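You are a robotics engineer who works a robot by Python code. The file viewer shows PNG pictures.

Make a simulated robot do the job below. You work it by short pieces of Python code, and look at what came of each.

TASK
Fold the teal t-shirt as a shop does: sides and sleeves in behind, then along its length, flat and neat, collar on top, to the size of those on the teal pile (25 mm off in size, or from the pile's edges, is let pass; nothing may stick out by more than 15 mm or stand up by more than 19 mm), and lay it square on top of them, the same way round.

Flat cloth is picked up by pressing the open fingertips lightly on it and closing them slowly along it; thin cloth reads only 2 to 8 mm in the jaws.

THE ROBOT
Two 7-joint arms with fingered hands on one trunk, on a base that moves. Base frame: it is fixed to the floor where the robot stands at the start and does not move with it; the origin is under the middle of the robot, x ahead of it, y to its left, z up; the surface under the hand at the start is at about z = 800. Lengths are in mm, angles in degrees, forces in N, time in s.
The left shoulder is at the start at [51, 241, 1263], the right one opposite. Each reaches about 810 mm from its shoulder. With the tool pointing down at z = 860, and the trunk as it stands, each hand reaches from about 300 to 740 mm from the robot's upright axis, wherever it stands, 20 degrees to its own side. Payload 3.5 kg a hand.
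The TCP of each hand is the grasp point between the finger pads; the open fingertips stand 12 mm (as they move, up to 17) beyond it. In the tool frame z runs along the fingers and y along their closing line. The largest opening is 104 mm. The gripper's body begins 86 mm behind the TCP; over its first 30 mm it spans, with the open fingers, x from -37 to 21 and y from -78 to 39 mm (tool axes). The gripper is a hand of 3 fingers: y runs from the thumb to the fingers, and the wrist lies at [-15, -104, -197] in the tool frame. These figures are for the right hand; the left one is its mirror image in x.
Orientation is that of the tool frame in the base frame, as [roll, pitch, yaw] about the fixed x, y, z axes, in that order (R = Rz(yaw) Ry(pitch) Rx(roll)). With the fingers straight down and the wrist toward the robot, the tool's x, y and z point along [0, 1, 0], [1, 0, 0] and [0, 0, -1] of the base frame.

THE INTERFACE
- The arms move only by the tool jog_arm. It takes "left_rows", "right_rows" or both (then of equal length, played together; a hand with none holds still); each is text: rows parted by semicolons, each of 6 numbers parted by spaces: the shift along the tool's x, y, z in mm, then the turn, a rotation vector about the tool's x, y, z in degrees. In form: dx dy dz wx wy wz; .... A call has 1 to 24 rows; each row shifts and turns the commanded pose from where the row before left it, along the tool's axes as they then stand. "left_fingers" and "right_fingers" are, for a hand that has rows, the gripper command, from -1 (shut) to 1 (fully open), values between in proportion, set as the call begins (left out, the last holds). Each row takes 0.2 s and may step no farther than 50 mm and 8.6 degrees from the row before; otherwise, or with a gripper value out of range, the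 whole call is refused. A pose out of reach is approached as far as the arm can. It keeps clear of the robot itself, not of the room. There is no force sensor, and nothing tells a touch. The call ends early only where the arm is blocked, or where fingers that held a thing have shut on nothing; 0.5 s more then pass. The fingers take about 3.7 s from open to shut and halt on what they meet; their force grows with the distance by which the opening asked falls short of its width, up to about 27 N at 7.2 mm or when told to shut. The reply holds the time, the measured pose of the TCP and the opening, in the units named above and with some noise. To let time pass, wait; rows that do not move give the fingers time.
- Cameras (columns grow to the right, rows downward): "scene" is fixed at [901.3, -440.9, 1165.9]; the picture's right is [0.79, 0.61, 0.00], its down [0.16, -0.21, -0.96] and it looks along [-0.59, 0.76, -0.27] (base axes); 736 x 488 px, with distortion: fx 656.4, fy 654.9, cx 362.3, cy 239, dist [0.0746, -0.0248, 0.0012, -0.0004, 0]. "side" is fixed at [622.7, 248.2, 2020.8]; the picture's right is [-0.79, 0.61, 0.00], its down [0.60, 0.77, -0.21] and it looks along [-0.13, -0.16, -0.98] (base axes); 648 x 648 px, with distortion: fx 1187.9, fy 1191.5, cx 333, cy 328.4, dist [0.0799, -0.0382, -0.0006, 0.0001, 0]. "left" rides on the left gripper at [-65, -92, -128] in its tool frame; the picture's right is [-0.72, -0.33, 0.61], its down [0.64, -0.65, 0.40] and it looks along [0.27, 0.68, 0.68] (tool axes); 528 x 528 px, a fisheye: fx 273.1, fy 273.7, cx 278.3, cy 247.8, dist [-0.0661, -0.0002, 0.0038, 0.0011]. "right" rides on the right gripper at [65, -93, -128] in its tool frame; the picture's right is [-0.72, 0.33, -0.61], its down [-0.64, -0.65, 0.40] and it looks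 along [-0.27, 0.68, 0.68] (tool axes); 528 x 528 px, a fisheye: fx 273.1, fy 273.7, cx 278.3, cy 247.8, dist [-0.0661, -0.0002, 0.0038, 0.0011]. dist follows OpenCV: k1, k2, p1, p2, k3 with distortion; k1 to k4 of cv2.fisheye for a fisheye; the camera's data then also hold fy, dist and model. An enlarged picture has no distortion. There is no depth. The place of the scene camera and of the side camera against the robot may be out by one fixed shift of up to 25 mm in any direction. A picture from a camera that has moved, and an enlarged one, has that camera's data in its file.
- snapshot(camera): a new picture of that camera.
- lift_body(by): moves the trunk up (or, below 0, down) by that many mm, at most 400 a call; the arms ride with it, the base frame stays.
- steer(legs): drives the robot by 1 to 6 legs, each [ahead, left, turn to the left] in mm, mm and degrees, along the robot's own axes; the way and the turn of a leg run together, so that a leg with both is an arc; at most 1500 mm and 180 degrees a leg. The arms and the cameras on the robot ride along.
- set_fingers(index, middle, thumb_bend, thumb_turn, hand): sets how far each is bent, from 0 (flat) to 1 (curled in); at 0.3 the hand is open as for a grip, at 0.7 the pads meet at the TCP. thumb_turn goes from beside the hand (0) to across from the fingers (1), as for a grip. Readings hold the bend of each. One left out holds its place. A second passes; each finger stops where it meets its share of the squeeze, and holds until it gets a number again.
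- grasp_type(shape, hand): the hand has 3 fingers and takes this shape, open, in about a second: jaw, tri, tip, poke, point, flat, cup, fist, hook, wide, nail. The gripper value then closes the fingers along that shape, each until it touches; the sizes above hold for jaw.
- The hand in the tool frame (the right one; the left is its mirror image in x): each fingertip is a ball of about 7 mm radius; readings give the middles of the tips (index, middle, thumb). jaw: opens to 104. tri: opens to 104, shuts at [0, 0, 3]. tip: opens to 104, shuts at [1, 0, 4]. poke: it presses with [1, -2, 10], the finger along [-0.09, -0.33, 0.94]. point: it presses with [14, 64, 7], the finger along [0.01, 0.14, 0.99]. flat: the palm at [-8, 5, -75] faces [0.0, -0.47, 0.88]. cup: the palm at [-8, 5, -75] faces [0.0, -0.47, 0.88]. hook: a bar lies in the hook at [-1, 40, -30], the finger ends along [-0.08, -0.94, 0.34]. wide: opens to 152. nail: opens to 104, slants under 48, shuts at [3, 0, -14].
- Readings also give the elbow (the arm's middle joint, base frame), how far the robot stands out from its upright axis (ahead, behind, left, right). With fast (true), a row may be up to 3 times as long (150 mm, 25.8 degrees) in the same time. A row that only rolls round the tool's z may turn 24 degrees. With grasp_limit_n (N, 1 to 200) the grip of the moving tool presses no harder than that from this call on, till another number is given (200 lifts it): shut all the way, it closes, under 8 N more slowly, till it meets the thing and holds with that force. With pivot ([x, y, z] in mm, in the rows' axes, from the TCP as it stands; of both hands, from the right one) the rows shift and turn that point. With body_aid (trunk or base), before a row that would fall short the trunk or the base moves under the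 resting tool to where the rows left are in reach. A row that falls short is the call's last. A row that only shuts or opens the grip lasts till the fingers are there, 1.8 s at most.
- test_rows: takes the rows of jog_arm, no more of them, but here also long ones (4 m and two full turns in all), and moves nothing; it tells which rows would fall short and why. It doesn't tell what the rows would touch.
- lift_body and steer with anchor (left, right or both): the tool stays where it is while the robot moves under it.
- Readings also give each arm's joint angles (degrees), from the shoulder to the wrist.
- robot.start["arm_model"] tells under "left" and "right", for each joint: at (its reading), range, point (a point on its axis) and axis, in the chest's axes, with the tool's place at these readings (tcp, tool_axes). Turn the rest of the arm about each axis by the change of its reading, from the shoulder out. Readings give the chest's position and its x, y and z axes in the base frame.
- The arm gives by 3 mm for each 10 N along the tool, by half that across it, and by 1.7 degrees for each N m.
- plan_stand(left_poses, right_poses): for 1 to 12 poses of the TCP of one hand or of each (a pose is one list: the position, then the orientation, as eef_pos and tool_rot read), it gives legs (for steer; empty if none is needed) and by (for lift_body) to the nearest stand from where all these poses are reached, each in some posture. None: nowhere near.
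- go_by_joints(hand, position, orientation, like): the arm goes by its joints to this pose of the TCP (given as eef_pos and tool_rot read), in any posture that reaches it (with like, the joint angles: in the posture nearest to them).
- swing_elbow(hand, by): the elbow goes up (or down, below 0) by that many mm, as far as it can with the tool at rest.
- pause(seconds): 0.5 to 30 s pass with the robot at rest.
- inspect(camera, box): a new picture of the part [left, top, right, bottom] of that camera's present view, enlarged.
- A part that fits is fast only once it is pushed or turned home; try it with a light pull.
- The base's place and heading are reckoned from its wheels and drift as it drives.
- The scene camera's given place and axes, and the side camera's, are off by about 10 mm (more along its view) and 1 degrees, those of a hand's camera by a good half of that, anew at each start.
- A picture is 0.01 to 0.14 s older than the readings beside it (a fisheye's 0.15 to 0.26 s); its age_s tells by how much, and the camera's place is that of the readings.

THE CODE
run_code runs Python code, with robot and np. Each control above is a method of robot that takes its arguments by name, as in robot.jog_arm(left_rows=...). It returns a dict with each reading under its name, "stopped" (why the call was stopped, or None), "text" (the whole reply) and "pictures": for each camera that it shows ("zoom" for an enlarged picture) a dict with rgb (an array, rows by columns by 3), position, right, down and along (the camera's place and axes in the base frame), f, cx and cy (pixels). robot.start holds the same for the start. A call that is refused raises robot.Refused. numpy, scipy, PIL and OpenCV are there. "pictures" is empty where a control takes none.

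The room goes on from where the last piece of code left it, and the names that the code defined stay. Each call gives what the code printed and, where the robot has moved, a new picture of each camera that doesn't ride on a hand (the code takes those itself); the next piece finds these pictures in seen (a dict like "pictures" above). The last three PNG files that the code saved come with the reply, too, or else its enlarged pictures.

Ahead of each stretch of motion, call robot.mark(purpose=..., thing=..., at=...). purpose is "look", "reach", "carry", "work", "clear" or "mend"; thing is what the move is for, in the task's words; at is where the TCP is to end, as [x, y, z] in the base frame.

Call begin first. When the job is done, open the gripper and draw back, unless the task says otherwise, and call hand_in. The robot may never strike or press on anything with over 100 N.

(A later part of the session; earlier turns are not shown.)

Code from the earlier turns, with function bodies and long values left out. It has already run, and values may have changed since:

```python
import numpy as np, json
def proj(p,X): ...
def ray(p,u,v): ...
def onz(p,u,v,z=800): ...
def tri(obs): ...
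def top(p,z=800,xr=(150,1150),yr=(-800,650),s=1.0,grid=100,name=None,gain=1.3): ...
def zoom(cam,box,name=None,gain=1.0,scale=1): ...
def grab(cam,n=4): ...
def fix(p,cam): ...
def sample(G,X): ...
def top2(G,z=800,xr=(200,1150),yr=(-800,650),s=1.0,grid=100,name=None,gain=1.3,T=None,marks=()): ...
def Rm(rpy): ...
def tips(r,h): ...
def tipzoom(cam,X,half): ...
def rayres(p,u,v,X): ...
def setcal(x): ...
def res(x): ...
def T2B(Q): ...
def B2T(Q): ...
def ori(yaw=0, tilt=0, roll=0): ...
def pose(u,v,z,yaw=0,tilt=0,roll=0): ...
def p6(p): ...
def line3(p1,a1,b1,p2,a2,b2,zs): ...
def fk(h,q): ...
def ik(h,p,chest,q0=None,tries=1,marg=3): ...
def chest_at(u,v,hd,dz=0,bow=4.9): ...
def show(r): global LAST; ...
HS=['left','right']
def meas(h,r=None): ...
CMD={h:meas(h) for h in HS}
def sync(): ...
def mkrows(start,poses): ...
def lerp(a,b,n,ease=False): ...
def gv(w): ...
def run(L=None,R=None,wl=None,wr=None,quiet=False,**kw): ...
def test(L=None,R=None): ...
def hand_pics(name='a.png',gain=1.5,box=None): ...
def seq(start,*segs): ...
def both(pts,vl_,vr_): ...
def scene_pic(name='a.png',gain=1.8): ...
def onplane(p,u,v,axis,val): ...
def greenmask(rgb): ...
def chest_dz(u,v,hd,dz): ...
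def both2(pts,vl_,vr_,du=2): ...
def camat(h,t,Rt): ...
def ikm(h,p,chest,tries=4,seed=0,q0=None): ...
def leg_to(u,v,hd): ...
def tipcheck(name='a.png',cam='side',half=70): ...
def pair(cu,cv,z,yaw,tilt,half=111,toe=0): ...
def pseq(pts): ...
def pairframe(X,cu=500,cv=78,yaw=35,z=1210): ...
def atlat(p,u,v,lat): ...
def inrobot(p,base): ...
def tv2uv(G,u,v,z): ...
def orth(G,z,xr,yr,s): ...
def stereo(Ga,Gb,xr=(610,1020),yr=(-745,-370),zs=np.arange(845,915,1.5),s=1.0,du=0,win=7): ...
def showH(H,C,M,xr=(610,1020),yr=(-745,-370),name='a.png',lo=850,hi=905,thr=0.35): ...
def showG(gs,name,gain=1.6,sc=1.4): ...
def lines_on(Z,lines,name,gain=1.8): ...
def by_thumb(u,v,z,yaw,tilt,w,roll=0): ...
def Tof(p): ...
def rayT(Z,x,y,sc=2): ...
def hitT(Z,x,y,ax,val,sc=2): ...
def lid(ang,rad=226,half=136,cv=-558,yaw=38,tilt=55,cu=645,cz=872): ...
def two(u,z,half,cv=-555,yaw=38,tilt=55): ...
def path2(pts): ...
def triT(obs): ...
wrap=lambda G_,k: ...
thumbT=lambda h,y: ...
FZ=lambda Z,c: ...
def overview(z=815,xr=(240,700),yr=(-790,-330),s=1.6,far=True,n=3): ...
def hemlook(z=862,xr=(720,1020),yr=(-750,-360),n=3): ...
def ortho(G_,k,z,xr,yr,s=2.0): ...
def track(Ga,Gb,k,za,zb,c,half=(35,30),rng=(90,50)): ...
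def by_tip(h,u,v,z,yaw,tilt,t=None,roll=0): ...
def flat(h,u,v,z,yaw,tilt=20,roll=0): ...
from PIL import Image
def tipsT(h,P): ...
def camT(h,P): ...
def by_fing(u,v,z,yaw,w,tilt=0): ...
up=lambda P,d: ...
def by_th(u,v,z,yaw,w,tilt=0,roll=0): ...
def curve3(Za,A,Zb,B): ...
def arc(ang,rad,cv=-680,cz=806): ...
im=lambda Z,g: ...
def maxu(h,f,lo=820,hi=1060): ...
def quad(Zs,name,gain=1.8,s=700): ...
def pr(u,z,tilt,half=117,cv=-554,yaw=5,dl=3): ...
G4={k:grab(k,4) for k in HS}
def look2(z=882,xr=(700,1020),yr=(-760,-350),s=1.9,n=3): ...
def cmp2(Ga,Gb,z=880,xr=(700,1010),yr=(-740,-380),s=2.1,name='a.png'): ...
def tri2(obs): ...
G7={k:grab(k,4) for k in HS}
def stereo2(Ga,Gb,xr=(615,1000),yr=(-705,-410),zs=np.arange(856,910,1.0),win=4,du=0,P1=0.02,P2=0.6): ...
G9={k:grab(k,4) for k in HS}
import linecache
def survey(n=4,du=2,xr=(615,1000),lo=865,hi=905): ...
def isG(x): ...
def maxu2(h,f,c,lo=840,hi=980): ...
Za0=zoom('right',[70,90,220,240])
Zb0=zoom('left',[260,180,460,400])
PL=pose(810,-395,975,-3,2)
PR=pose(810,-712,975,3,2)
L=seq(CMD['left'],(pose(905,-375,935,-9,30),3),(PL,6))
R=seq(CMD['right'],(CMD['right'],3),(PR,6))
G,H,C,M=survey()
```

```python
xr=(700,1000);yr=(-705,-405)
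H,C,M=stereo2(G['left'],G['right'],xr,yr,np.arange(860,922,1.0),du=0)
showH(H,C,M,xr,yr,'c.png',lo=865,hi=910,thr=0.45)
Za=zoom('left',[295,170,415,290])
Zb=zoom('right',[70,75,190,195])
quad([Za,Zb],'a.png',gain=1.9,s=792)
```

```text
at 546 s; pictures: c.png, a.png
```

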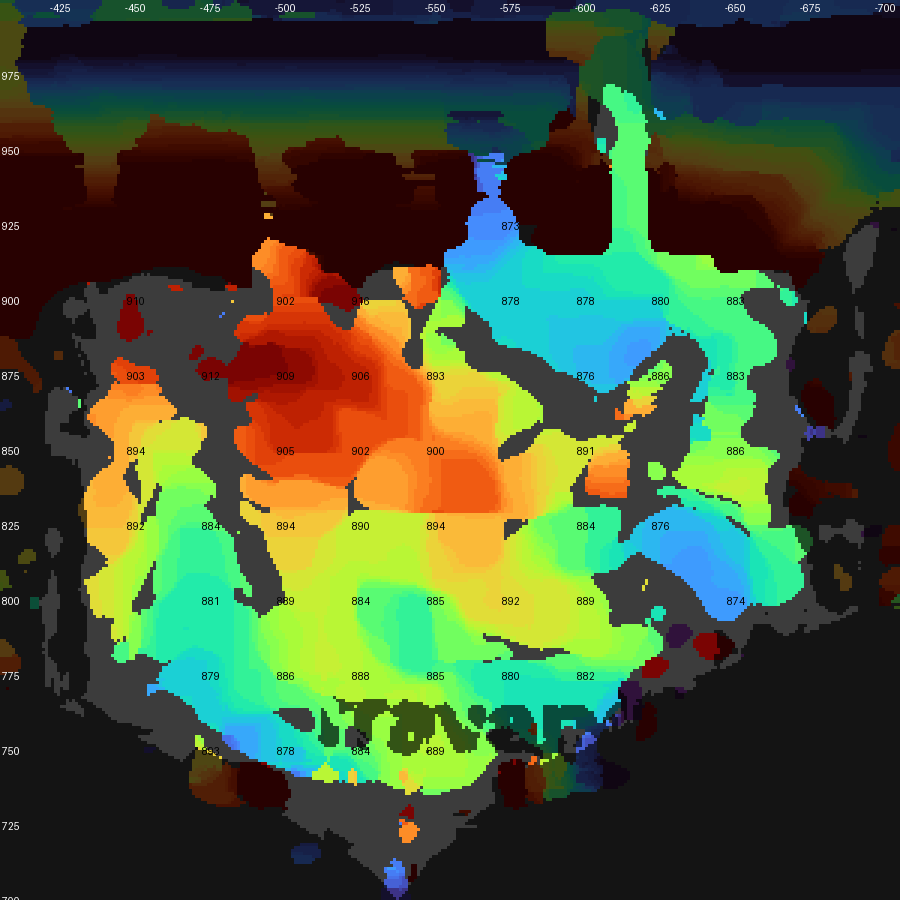

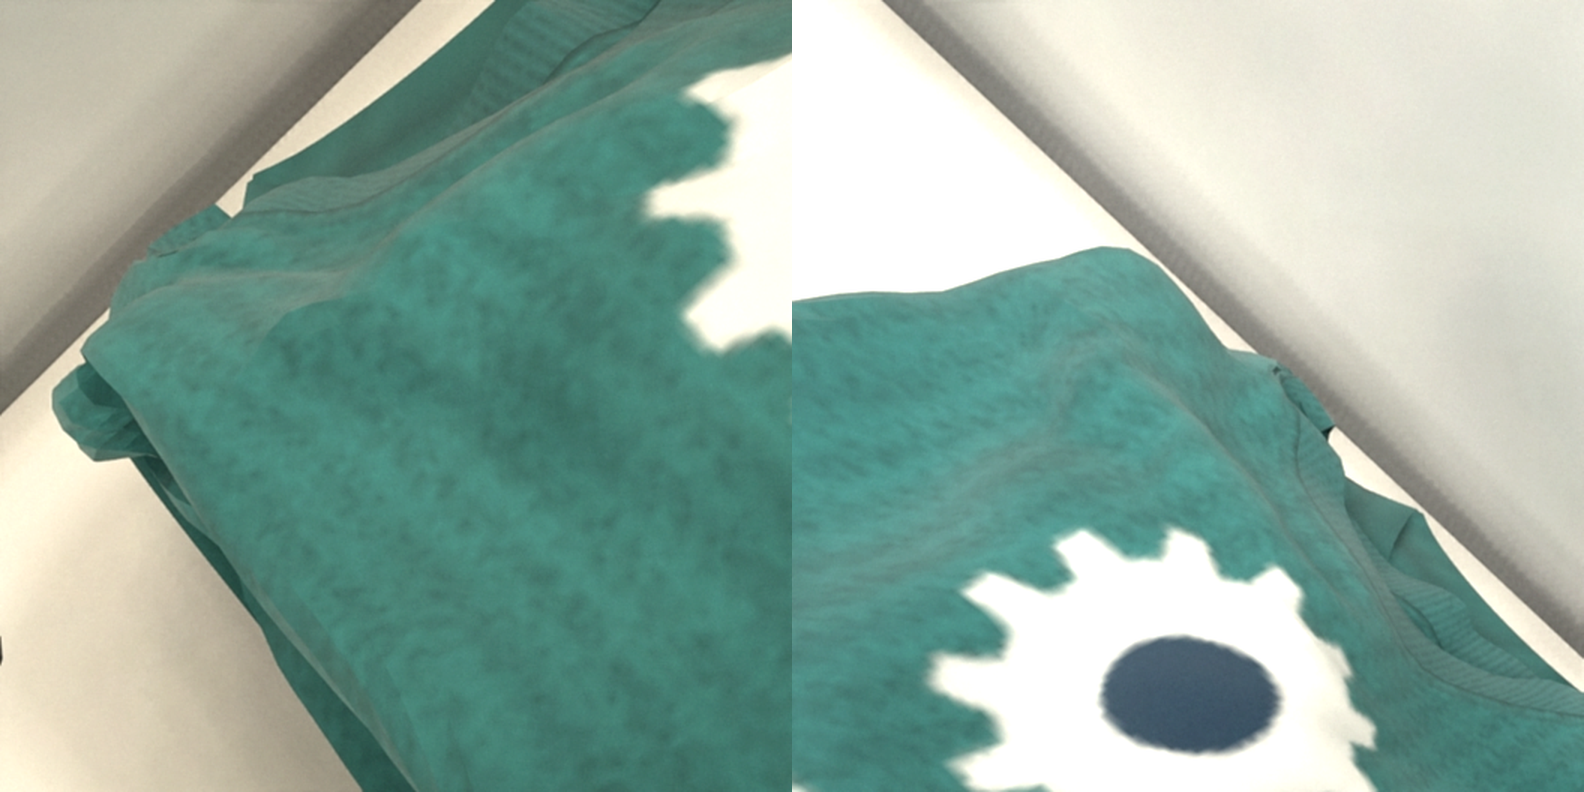

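```python
G_b4=G; H_b4=H
aL=flat('left',805,-490,882,-9,17); aR=flat('right',805,-643,877.5,8,17)
bL=flat('left',875,-490,882,-9,17); bR=flat('right',870,-645,877.5,8,17)
cL=flat('left',932,-488,881,-9,16); cR=flat('right',925,-648,877,8,16)
robot.mark(purpose='work',thing='teal t-shirt (press it flat)',at=[float(x) for x in cL[0]])
r=robot.grasp_type(shape='flat',hand='left'); LAST=r
r=robot.grasp_type(shape='flat',hand='right'); LAST=r
L=seq(CMD['left'],(up(aL,40),6),(aL,3),(bL,7),(cL,6)); R=seq(CMD['right'],(up(aR,40),6),(aR,3),(bR,7),(cR,6))
print(min(np.linalg.norm(camT('left',a)-camT('right',b)) for a,b in zip(L,R)),tipsT('left',aL),tipsT('right',aR))
test(L,R)
run(L[:16],R[:16])
print(tipsT('left',meas('left')),tipsT('right',meas('right')))
G8={k:grab(k,2) for k in HS}
showG([G8],'a.png',gain=1.6,sc=1.5)
```

```text
107.07474025184464 [[ 806. -492.  886.]
 [ 819. -470.  884.]
 [ 757. -514.  896.]] [[ 803. -643.  874.]
 [ 819. -663.  876.]
 [ 755. -613.  888.]]
every row is in reach
left fingertips at the last pose, as now bent (base frame): [[973.0, -403.0, 884.0], [984.0, -381.0, 881.0], [926.0, -430.0, 895.0]]
right fingertips at the last pose, as now bent (base frame): [[980.0, -564.0, 874.0], [997.0, -582.0, 874.0], [929.0, -539.0, 890.0]]
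left T [ 793.2 -466.6  834. ] rot [162.7, 0.2, 86.1] w 96.0 q [59.2, 16.8, -56.2, 78.4, 10.3, -56.9, 48.3] elb [ 438. -233.  973.] tips [[-12.3, 95.6, -24.4], [10.7, 105.6, -17.7], [-39.7, 57.4, -47.0]]
right T [ 790.6 -668.6  829.9] rot [163.1, -0.1, 103.2] w 96.0 q [69.8, 27.7, -74.4, 79.9, 20.4, -48.8, 58.4] elb [ 432. -895. 1020.] tips [[12.0, 96.5, -24.5], [-11.6, 106.3, -18.8], [40.1, 55.3, -46.6]]
stopped None t 551.7 base [160.1, -517.7, 3.7] chest [ 175. -531. 1156.] bow 9.8 [-250.0, 504.0]
[[ 874. -492.  886.]
 [ 889. -471.  882.]
 [ 827. -512.  896.]] [[ 873. -645.  881.]
 [ 888. -667.  879.]
 [ 824. -623.  891.]]
at 552 s; pictures: scene, side, a.png
```

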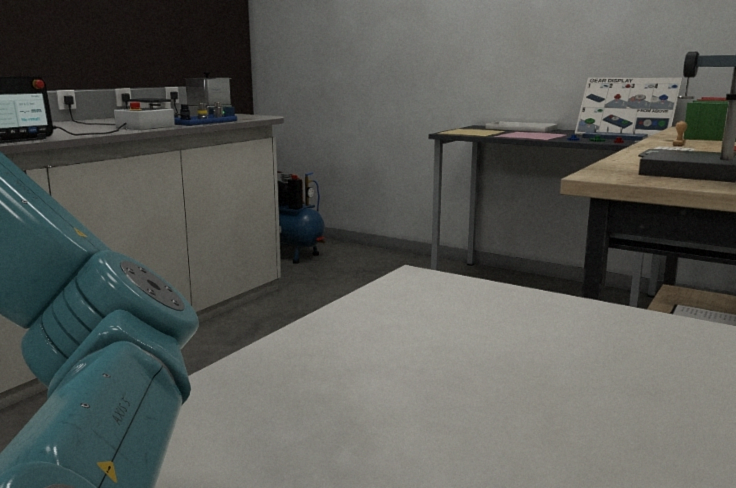

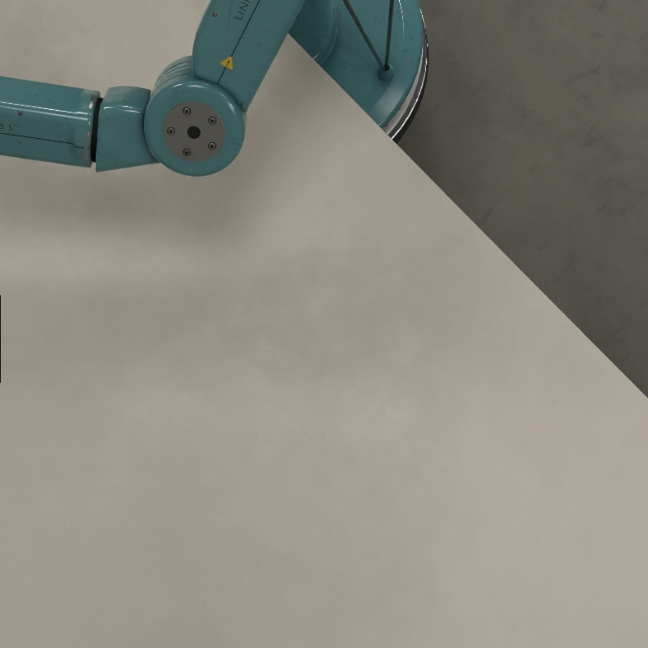

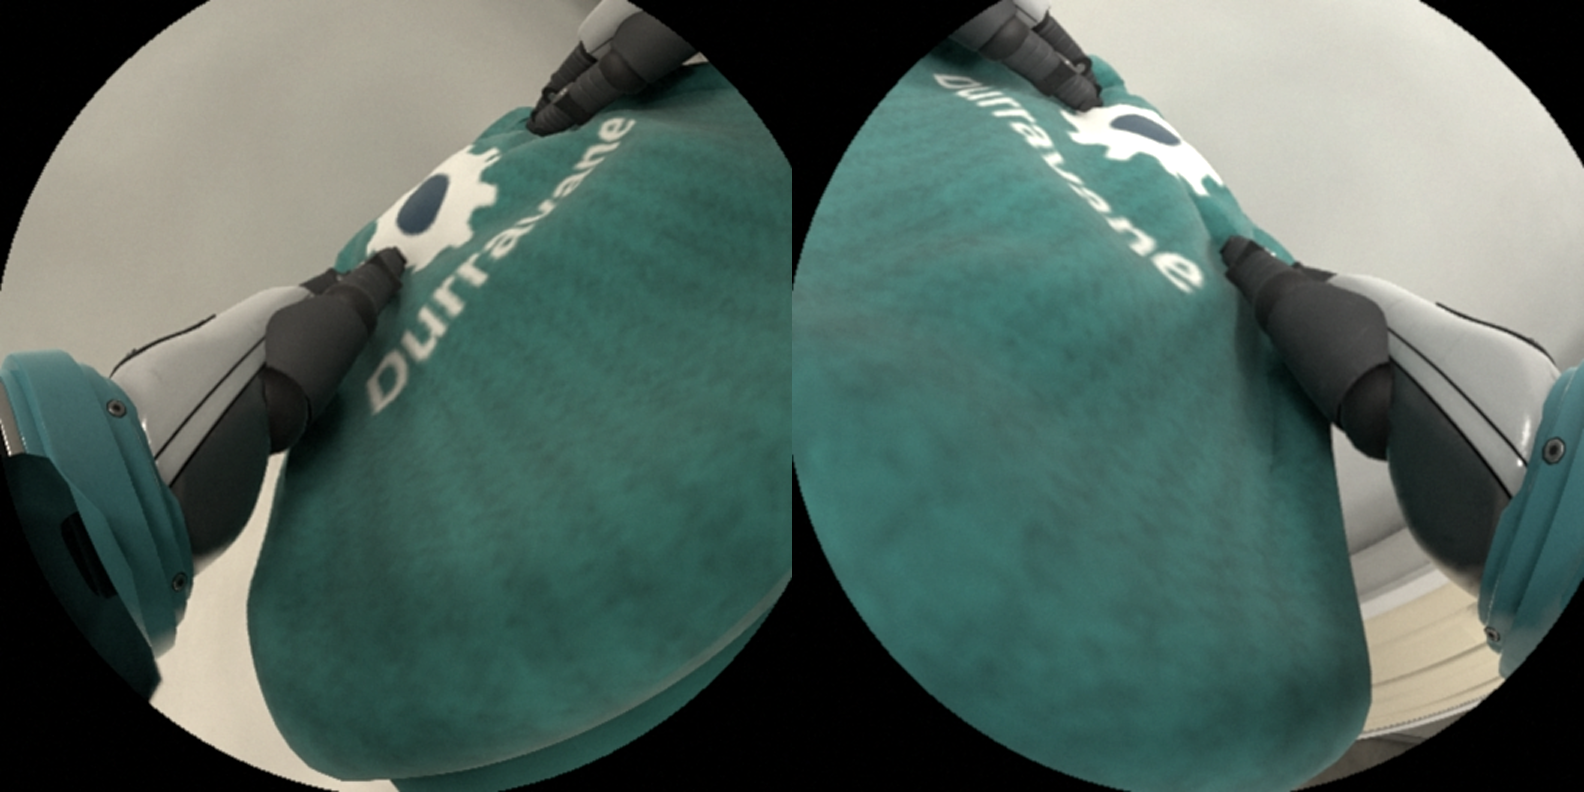

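```python
Image.fromarray(np.hstack([np.array(top2(G8[k],z=881,xr=(620,880),yr=(-720,-400),s=2.4,grid=25,T=T2B,name=None,gain=1.8)) for k in HS])).save('b.png')
```

```text
at 552 s; pictures: b.png
```

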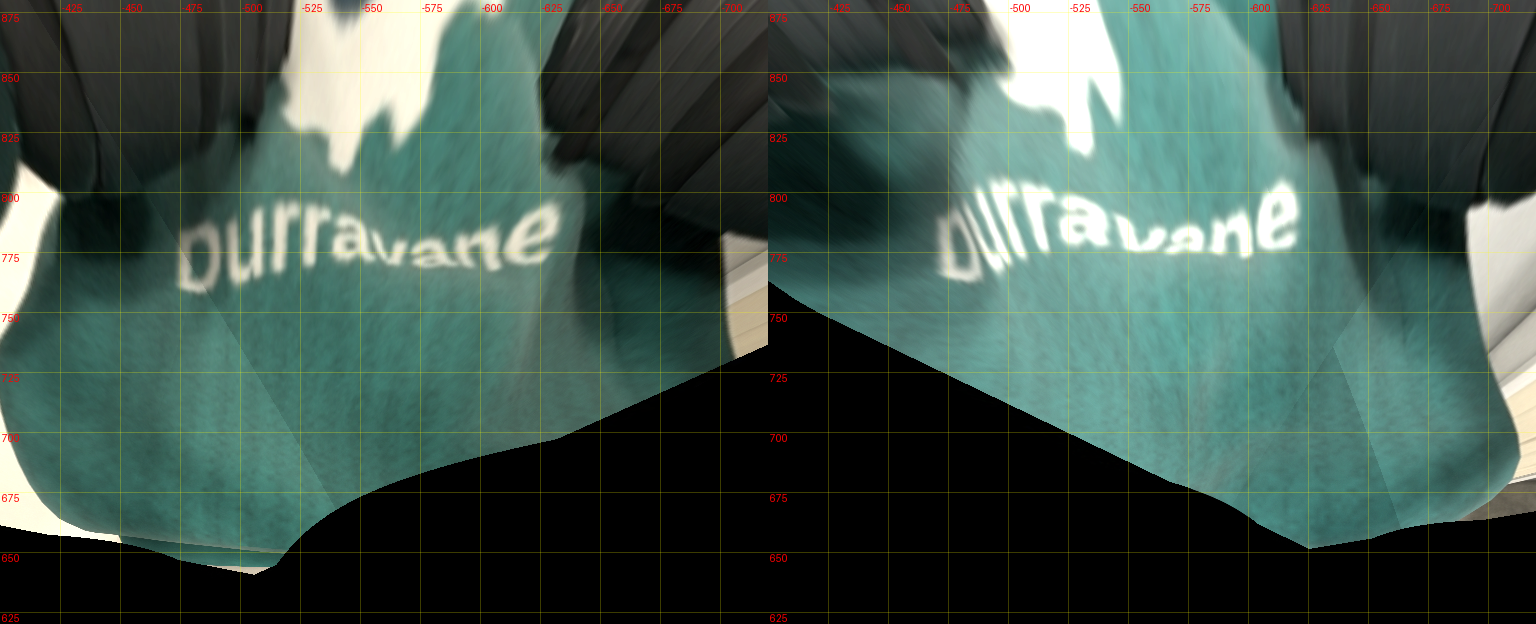

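```python
PL=pose(775,-405,965,-3,2); PR=pose(775,-709,965,3,2)
L=seq(CMD['left'],(up(CMD['left'],50),3),(PL,4)); R=seq(CMD['right'],(up(CMD['right'],50),3),(PR,4))
robot.mark(purpose='look',thing='teal t-shirt',at=[float(x) for x in PL[0]])
run(L,R)
def survey(n=4,xr=(640,1000),lo=865,hi=910):
    G={'left':grab('left',n),'right':grab('right',n)}
    showG([G],'a.png',gain=1.6,sc=1.5)
    Image.fromarray(np.hstack([np.array(top2(G[k],z=880,xr=(600,1020),yr=(-730,-390),s=2.2,grid=25,T=T2B,name=None,gain=1.8)) for k in ['left','right']])).save('b.png')
    sc={du:np.nanmean(stereo2(G['left'],G['right'],(790,900),(-640,-480),np.arange(870,916,1.0),du=du)[1]) for du in [-1,0,1,2,3]}
    du=max(sc,key=sc.get); print('du',du,{k:round(float(v),2) for k,v in sc.items()})
    yr=(-705,-405)
    H,C,M=stereo2(G['left'],G['right'],xr,yr,np.arange(860,922,1.0),du=du)
    showH(H,C,M,xr,yr,'c.png',lo=lo,hi=hi,thr=0.45)
    return G,H,C,M
G,H,C,M=survey()
```

```text
left T [ 774.3 -405.5  963.1] rot [178.1, 0.3, 92.1] w 96.0 q [74.5, 20.9, -48.1, 83.3, 33.6, -86.5, 39.3] elb [ 473. -210. 1047.] tips [[-12.3, 95.6, -24.4], [10.9, 105.4, -18.8], [-39.7, 57.4, -47.0]]
right T [ 776.9 -710.7  964.3] rot [177.9, 0.0, 98.1] w 96.0 q [88.3, 30.6, -70.6, 81.0, 51.1, -72.8, 44.5] elb [ 456. -910. 1108.] tips [[10.7, 95.9, -24.5], [-11.6, 106.3, -18.8], [40.1, 55.3, -46.6]]
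stopped None t 553.8 base [160.1, -517.7, 3.7] chest [ 176. -532. 1157.] bow 9.8 [-250.0, 504.0]
du 2 {-1: 0.46, 0: 0.49, 1: 0.57, 2: 0.65, 3: 0.64}
at 554 s; pictures: scene, side, a.png, b.png, c.png
```

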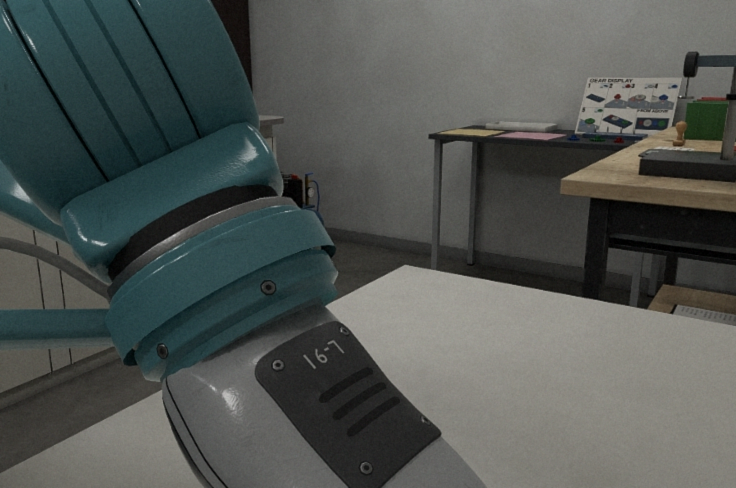

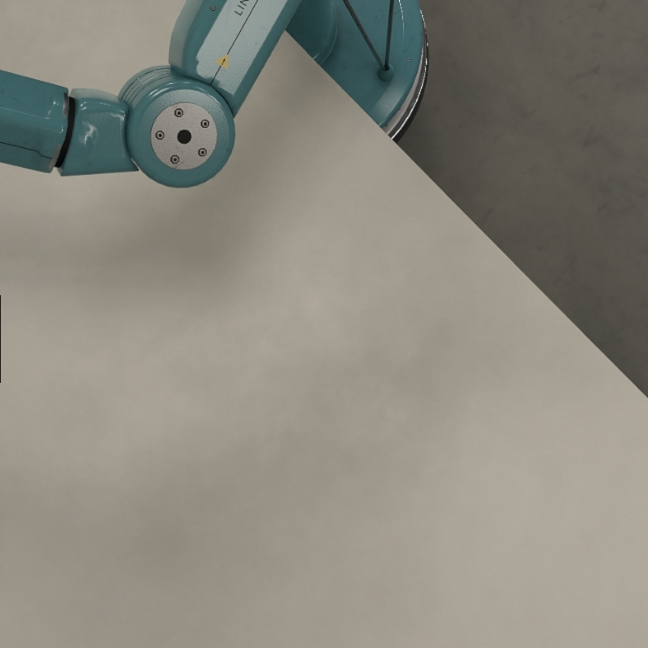

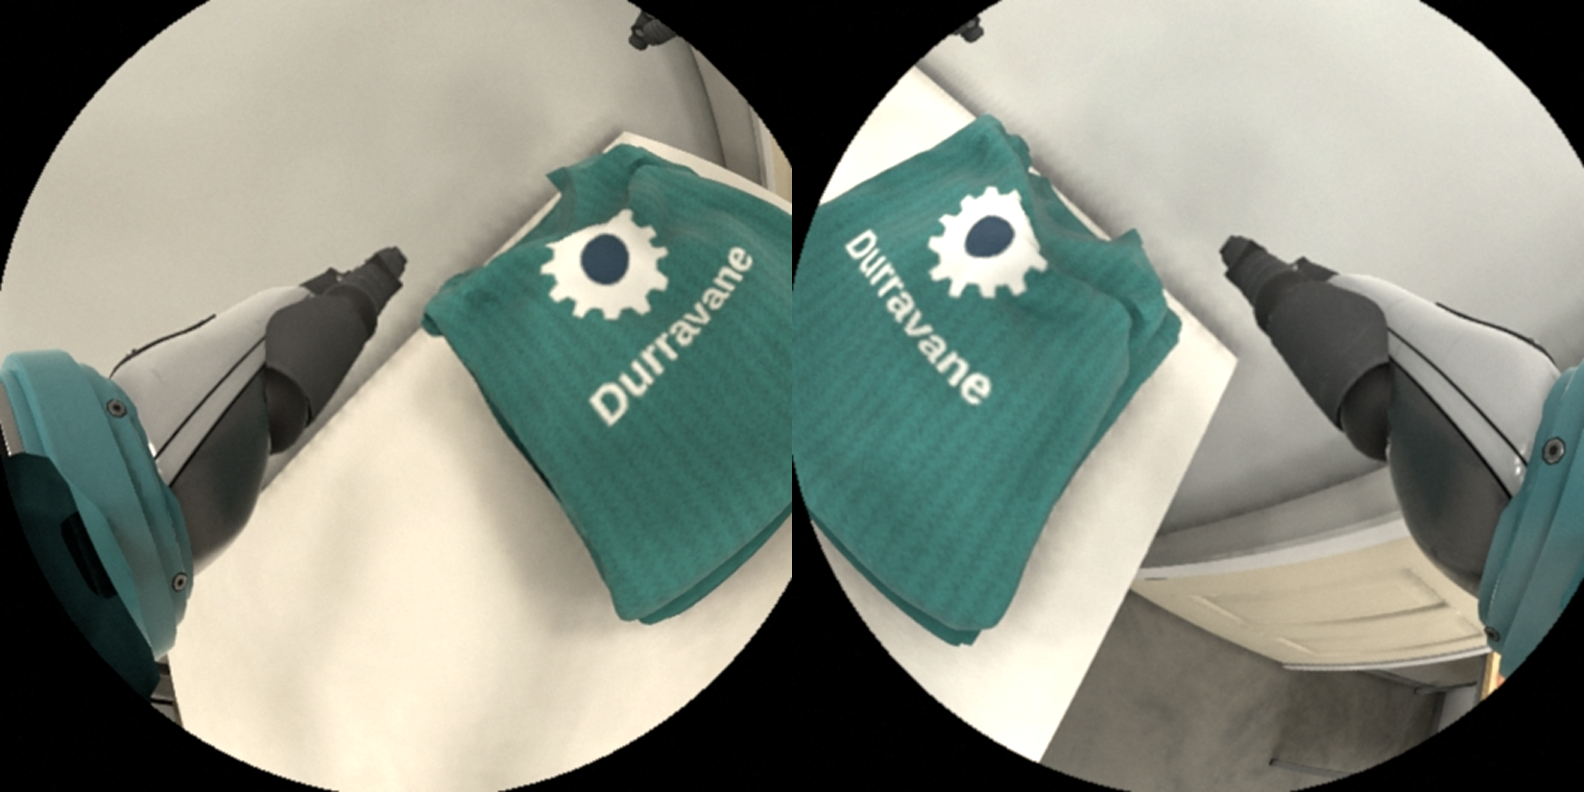

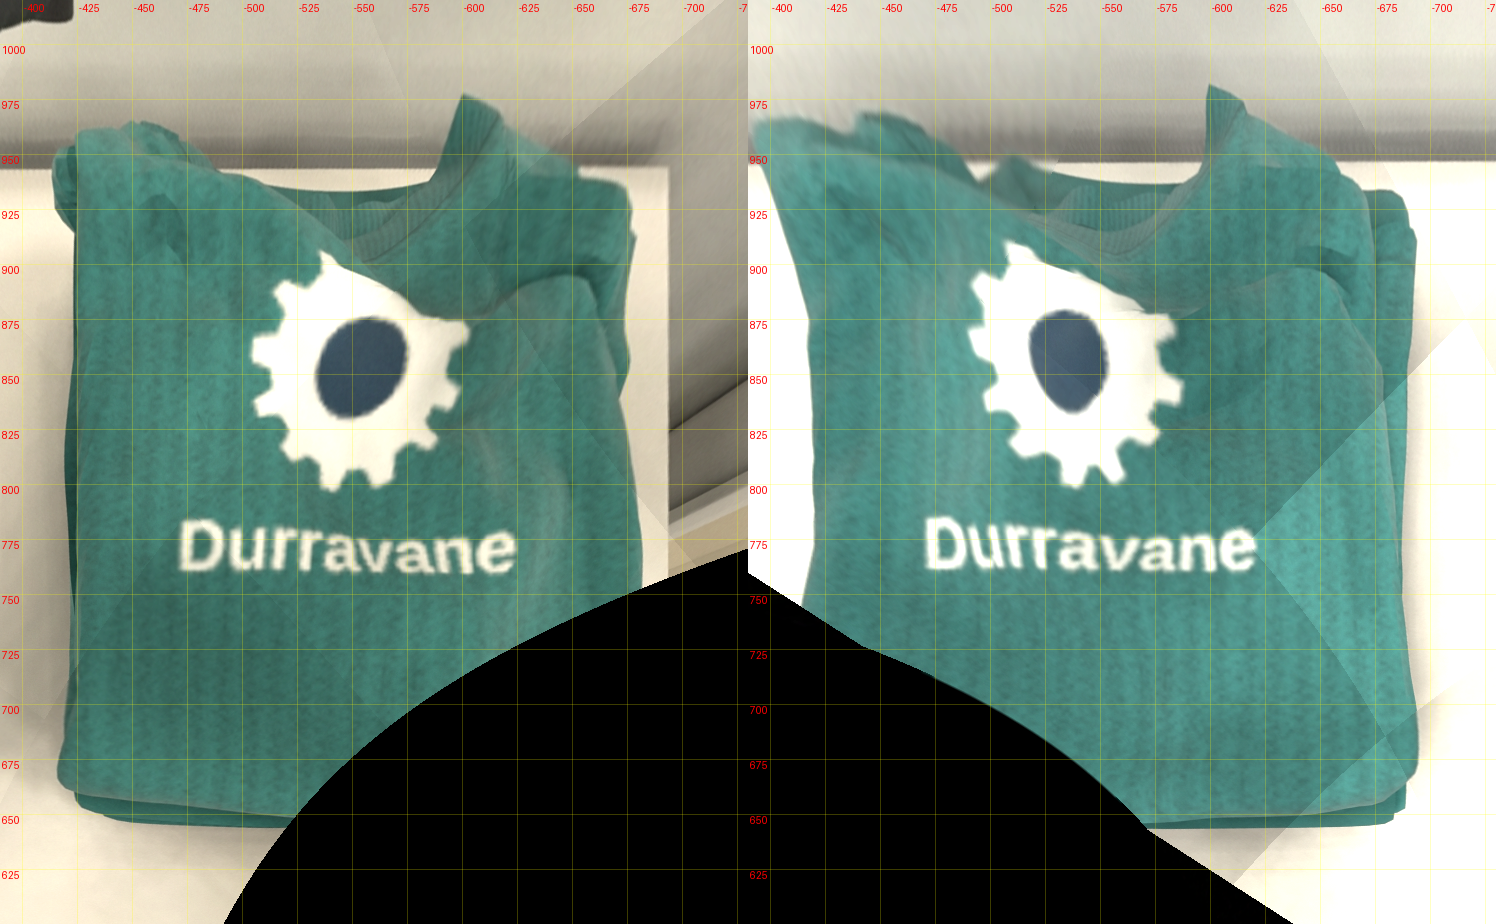

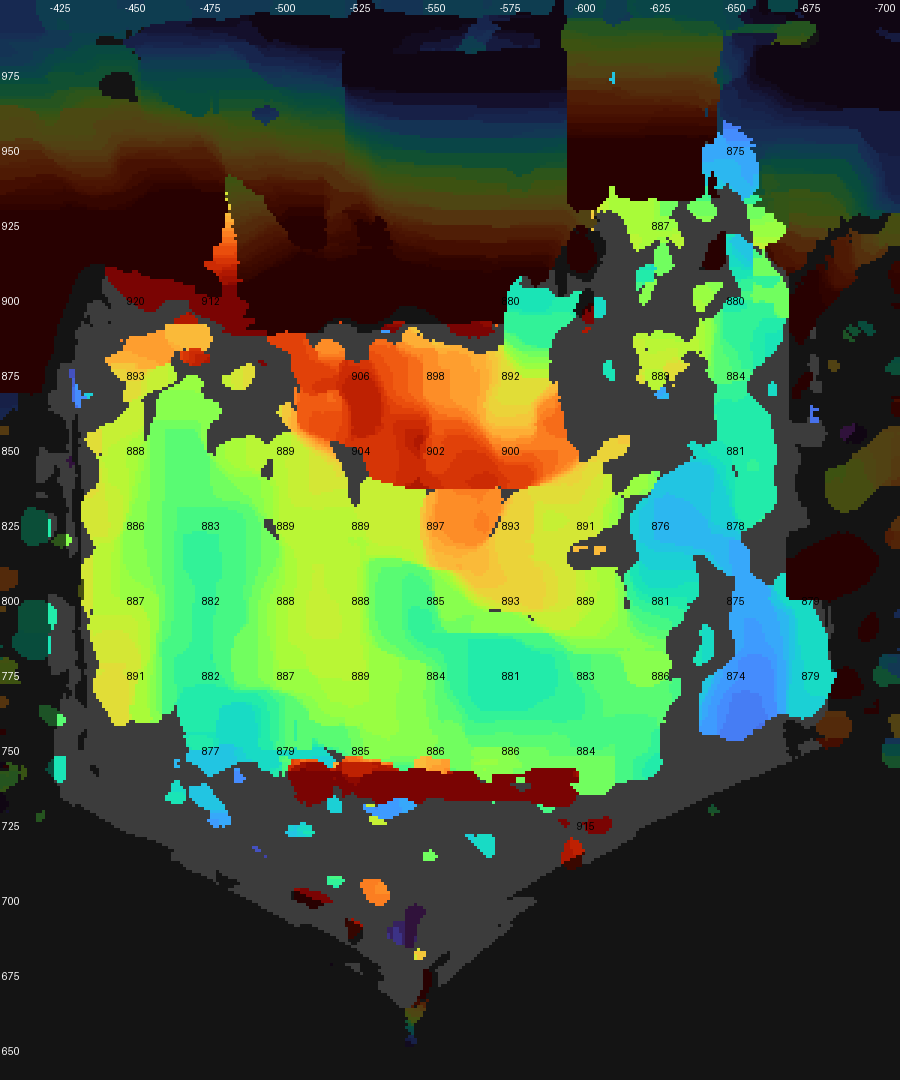

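```python
Image.fromarray(np.hstack([np.array(top2(g['left'],z=880,xr=(600,1020),yr=(-720,-400),s=1.65,grid=25,T=T2B,name=None,gain=1.8)) for g in [G4,G7,G9]])).save('b.png')
Image.fromarray(np.hstack([np.array(top2(g['right'],z=880,xr=(600,1020),yr=(-720,-400),s=1.65,grid=25,T=T2B,name=None,gain=1.8)) for g in [G4,G7,G9]])).save('a.png')
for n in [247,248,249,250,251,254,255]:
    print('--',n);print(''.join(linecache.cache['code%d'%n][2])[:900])
```

```text
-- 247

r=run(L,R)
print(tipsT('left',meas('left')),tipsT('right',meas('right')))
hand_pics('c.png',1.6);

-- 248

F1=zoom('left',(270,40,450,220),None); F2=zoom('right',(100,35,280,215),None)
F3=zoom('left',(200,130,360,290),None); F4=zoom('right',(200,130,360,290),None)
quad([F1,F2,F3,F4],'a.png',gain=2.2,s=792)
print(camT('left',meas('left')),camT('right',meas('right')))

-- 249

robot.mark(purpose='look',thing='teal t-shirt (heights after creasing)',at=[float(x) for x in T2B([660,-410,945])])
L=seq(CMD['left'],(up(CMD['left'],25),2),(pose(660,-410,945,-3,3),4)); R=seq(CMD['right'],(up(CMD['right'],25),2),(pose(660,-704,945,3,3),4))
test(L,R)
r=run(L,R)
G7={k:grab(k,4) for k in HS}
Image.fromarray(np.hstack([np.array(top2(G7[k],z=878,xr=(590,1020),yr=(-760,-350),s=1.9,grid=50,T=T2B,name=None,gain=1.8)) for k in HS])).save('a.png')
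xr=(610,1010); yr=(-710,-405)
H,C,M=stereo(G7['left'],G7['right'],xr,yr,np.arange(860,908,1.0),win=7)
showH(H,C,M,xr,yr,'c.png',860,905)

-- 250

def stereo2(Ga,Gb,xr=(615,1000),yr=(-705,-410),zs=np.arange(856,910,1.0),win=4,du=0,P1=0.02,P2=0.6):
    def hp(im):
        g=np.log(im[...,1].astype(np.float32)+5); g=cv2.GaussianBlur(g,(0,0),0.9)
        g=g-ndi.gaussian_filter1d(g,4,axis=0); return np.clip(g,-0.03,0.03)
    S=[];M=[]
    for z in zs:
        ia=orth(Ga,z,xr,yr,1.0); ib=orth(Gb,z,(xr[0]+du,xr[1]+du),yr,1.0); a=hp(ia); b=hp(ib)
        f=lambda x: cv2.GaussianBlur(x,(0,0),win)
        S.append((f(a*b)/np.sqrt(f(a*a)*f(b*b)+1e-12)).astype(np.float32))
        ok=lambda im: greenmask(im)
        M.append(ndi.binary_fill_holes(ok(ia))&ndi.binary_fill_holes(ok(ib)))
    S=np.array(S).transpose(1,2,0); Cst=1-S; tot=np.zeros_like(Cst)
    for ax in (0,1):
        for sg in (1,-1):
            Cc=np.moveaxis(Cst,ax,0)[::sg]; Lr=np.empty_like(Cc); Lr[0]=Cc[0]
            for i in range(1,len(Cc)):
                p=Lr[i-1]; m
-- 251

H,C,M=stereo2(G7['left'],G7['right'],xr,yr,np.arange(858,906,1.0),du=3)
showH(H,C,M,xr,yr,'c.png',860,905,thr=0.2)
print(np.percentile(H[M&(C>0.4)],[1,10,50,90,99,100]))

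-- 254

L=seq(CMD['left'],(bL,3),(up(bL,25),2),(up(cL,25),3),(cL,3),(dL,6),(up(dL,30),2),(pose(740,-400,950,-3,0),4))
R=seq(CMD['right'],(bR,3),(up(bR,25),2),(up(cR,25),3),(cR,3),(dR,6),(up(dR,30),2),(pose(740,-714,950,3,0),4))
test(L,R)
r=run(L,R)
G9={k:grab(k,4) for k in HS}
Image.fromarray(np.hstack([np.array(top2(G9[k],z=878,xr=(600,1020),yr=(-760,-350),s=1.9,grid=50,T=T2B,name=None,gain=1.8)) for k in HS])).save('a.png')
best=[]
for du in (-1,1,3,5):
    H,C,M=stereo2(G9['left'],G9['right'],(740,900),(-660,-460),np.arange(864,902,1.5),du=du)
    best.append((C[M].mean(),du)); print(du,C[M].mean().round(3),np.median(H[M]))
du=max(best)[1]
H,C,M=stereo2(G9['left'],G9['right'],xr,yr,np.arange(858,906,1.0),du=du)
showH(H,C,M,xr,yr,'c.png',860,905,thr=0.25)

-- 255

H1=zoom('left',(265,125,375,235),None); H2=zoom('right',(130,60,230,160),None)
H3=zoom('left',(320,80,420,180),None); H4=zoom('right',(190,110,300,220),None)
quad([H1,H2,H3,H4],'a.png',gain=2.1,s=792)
at 554 s; pictures: b.png, a.png
```

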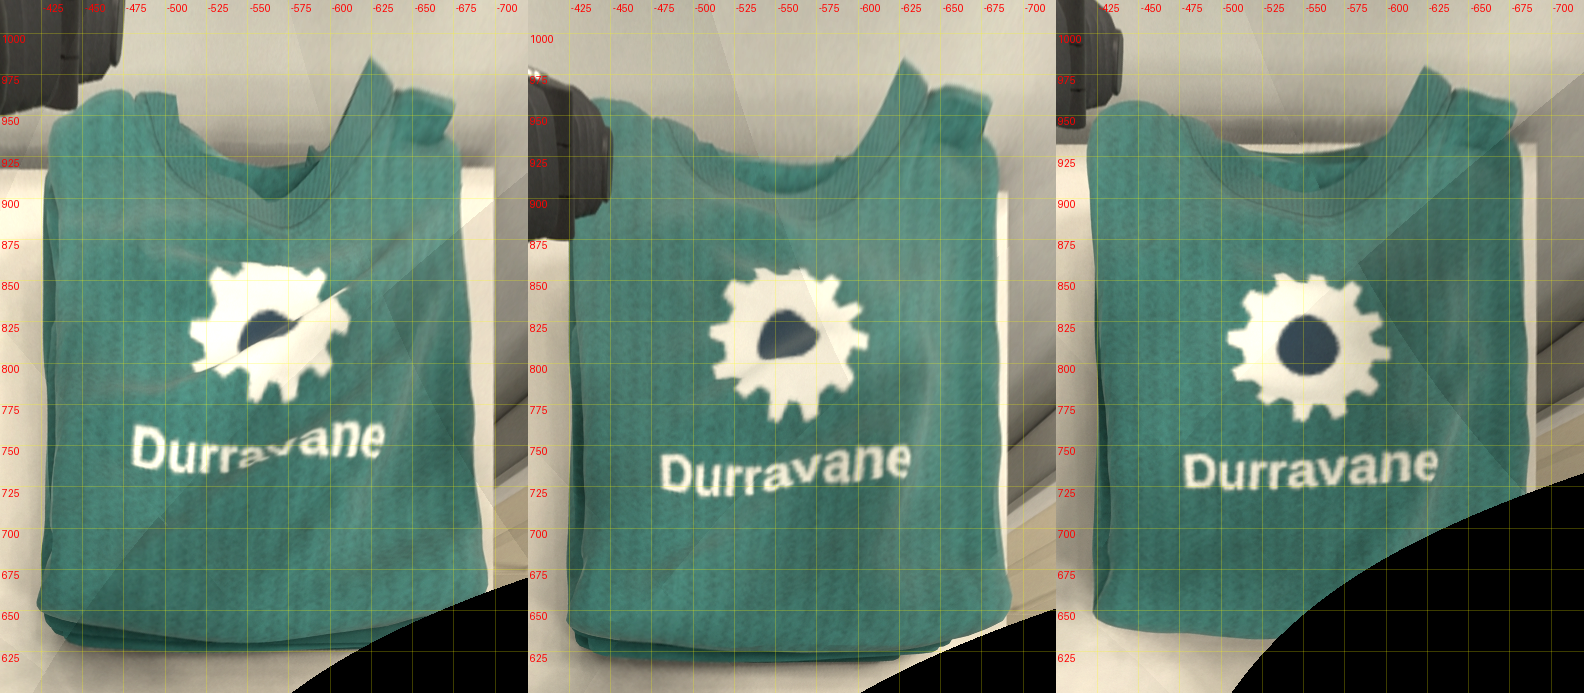

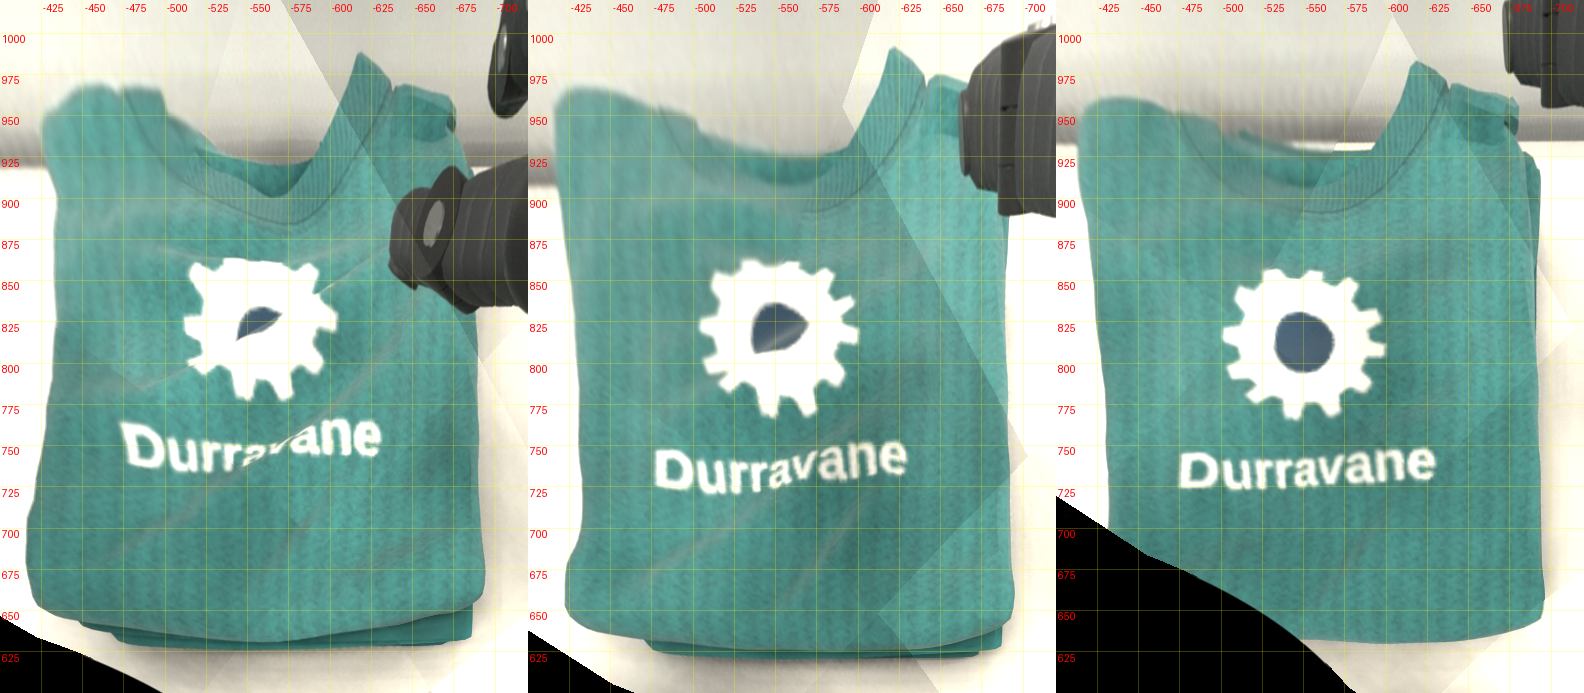

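```python
aL=flat('left',800,-478,882,-7,16); aR=flat('right',790,-640,879,7,16)
bL=flat('left',755,-476,881,-7,17); bR=flat('right',748,-642,878.5,7,17)
robot.mark(purpose='work',thing='teal t-shirt (draw the slack back to the fold)',at=[float(x) for x in flat('left',668,-468,874,-6,18)[0]])
L=seq(CMD['left'],(up(aL,40),5),(aL,3),(bL,5)); R=seq(CMD['right'],(up(aR,40),5),(aR,3),(bR,5))
print(min(np.linalg.norm(camT('left',a)-camT('right',b)) for a,b in zip(L,R)))
test(L,R)
run(L,R)
print(tipsT('left',meas('left')),tipsT('right',meas('right')))
G8={k:grab(k,2) for k in HS}
showG([G8],'a.png',gain=1.6,sc=1.5)
Za=zoom('left',[220,50,400,230]); Zb=zoom('right',[150,40,330,220])
quad([Za,Zb],'b.png',gain=1.8,s=792)
```

```text
104.52272480183436
every row is in reach
left fingertips at the last pose, as now bent (base frame): [[795.0, -408.0, 884.0], [807.0, -385.0, 882.0], [751.0, -434.0, 894.0]]
right fingertips at the last pose, as now bent (base frame): [[806.0, -573.0, 883.0], [822.0, -592.0, 880.0], [756.0, -554.0, 892.0]]
left T [ 673.1 -455.9  832.6] rot [163.0, 0.0, 88.2] w 96.0 q [47.6, 27.3, -59.1, 110.4, 1.4, -75.0, 59.3] elb [ 387. -180.  941.] tips [[-12.3, 95.6, -24.4], [11.5, 106.1, -19.8], [-39.7, 57.4, -47.0]]
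right T [ 668.  -664.2  830.2] rot [163.0, 0.2, 102.0] w 96.0 q [64.3, 39.7, -79.7, 112.5, 8.8, -67.0, 74.4] elb [ 392. -948. 1011.] tips [[10.7, 95.9, -24.5], [-11.6, 106.3, -18.8], [40.1, 55.3, -46.6]]
stopped None t 556.8 base [160.2, -517.7, 3.7] chest [ 176. -532. 1156.] bow 9.9 [-250.0, 504.0]
[[ 755. -478.  884.]
 [ 769. -456.  883.]
 [ 709. -500.  894.]] [[ 751. -643.  882.]
 [ 765. -664.  879.]
 [ 702. -619.  891.]]
at 557 s; pictures: scene, side, a.png, b.png
```

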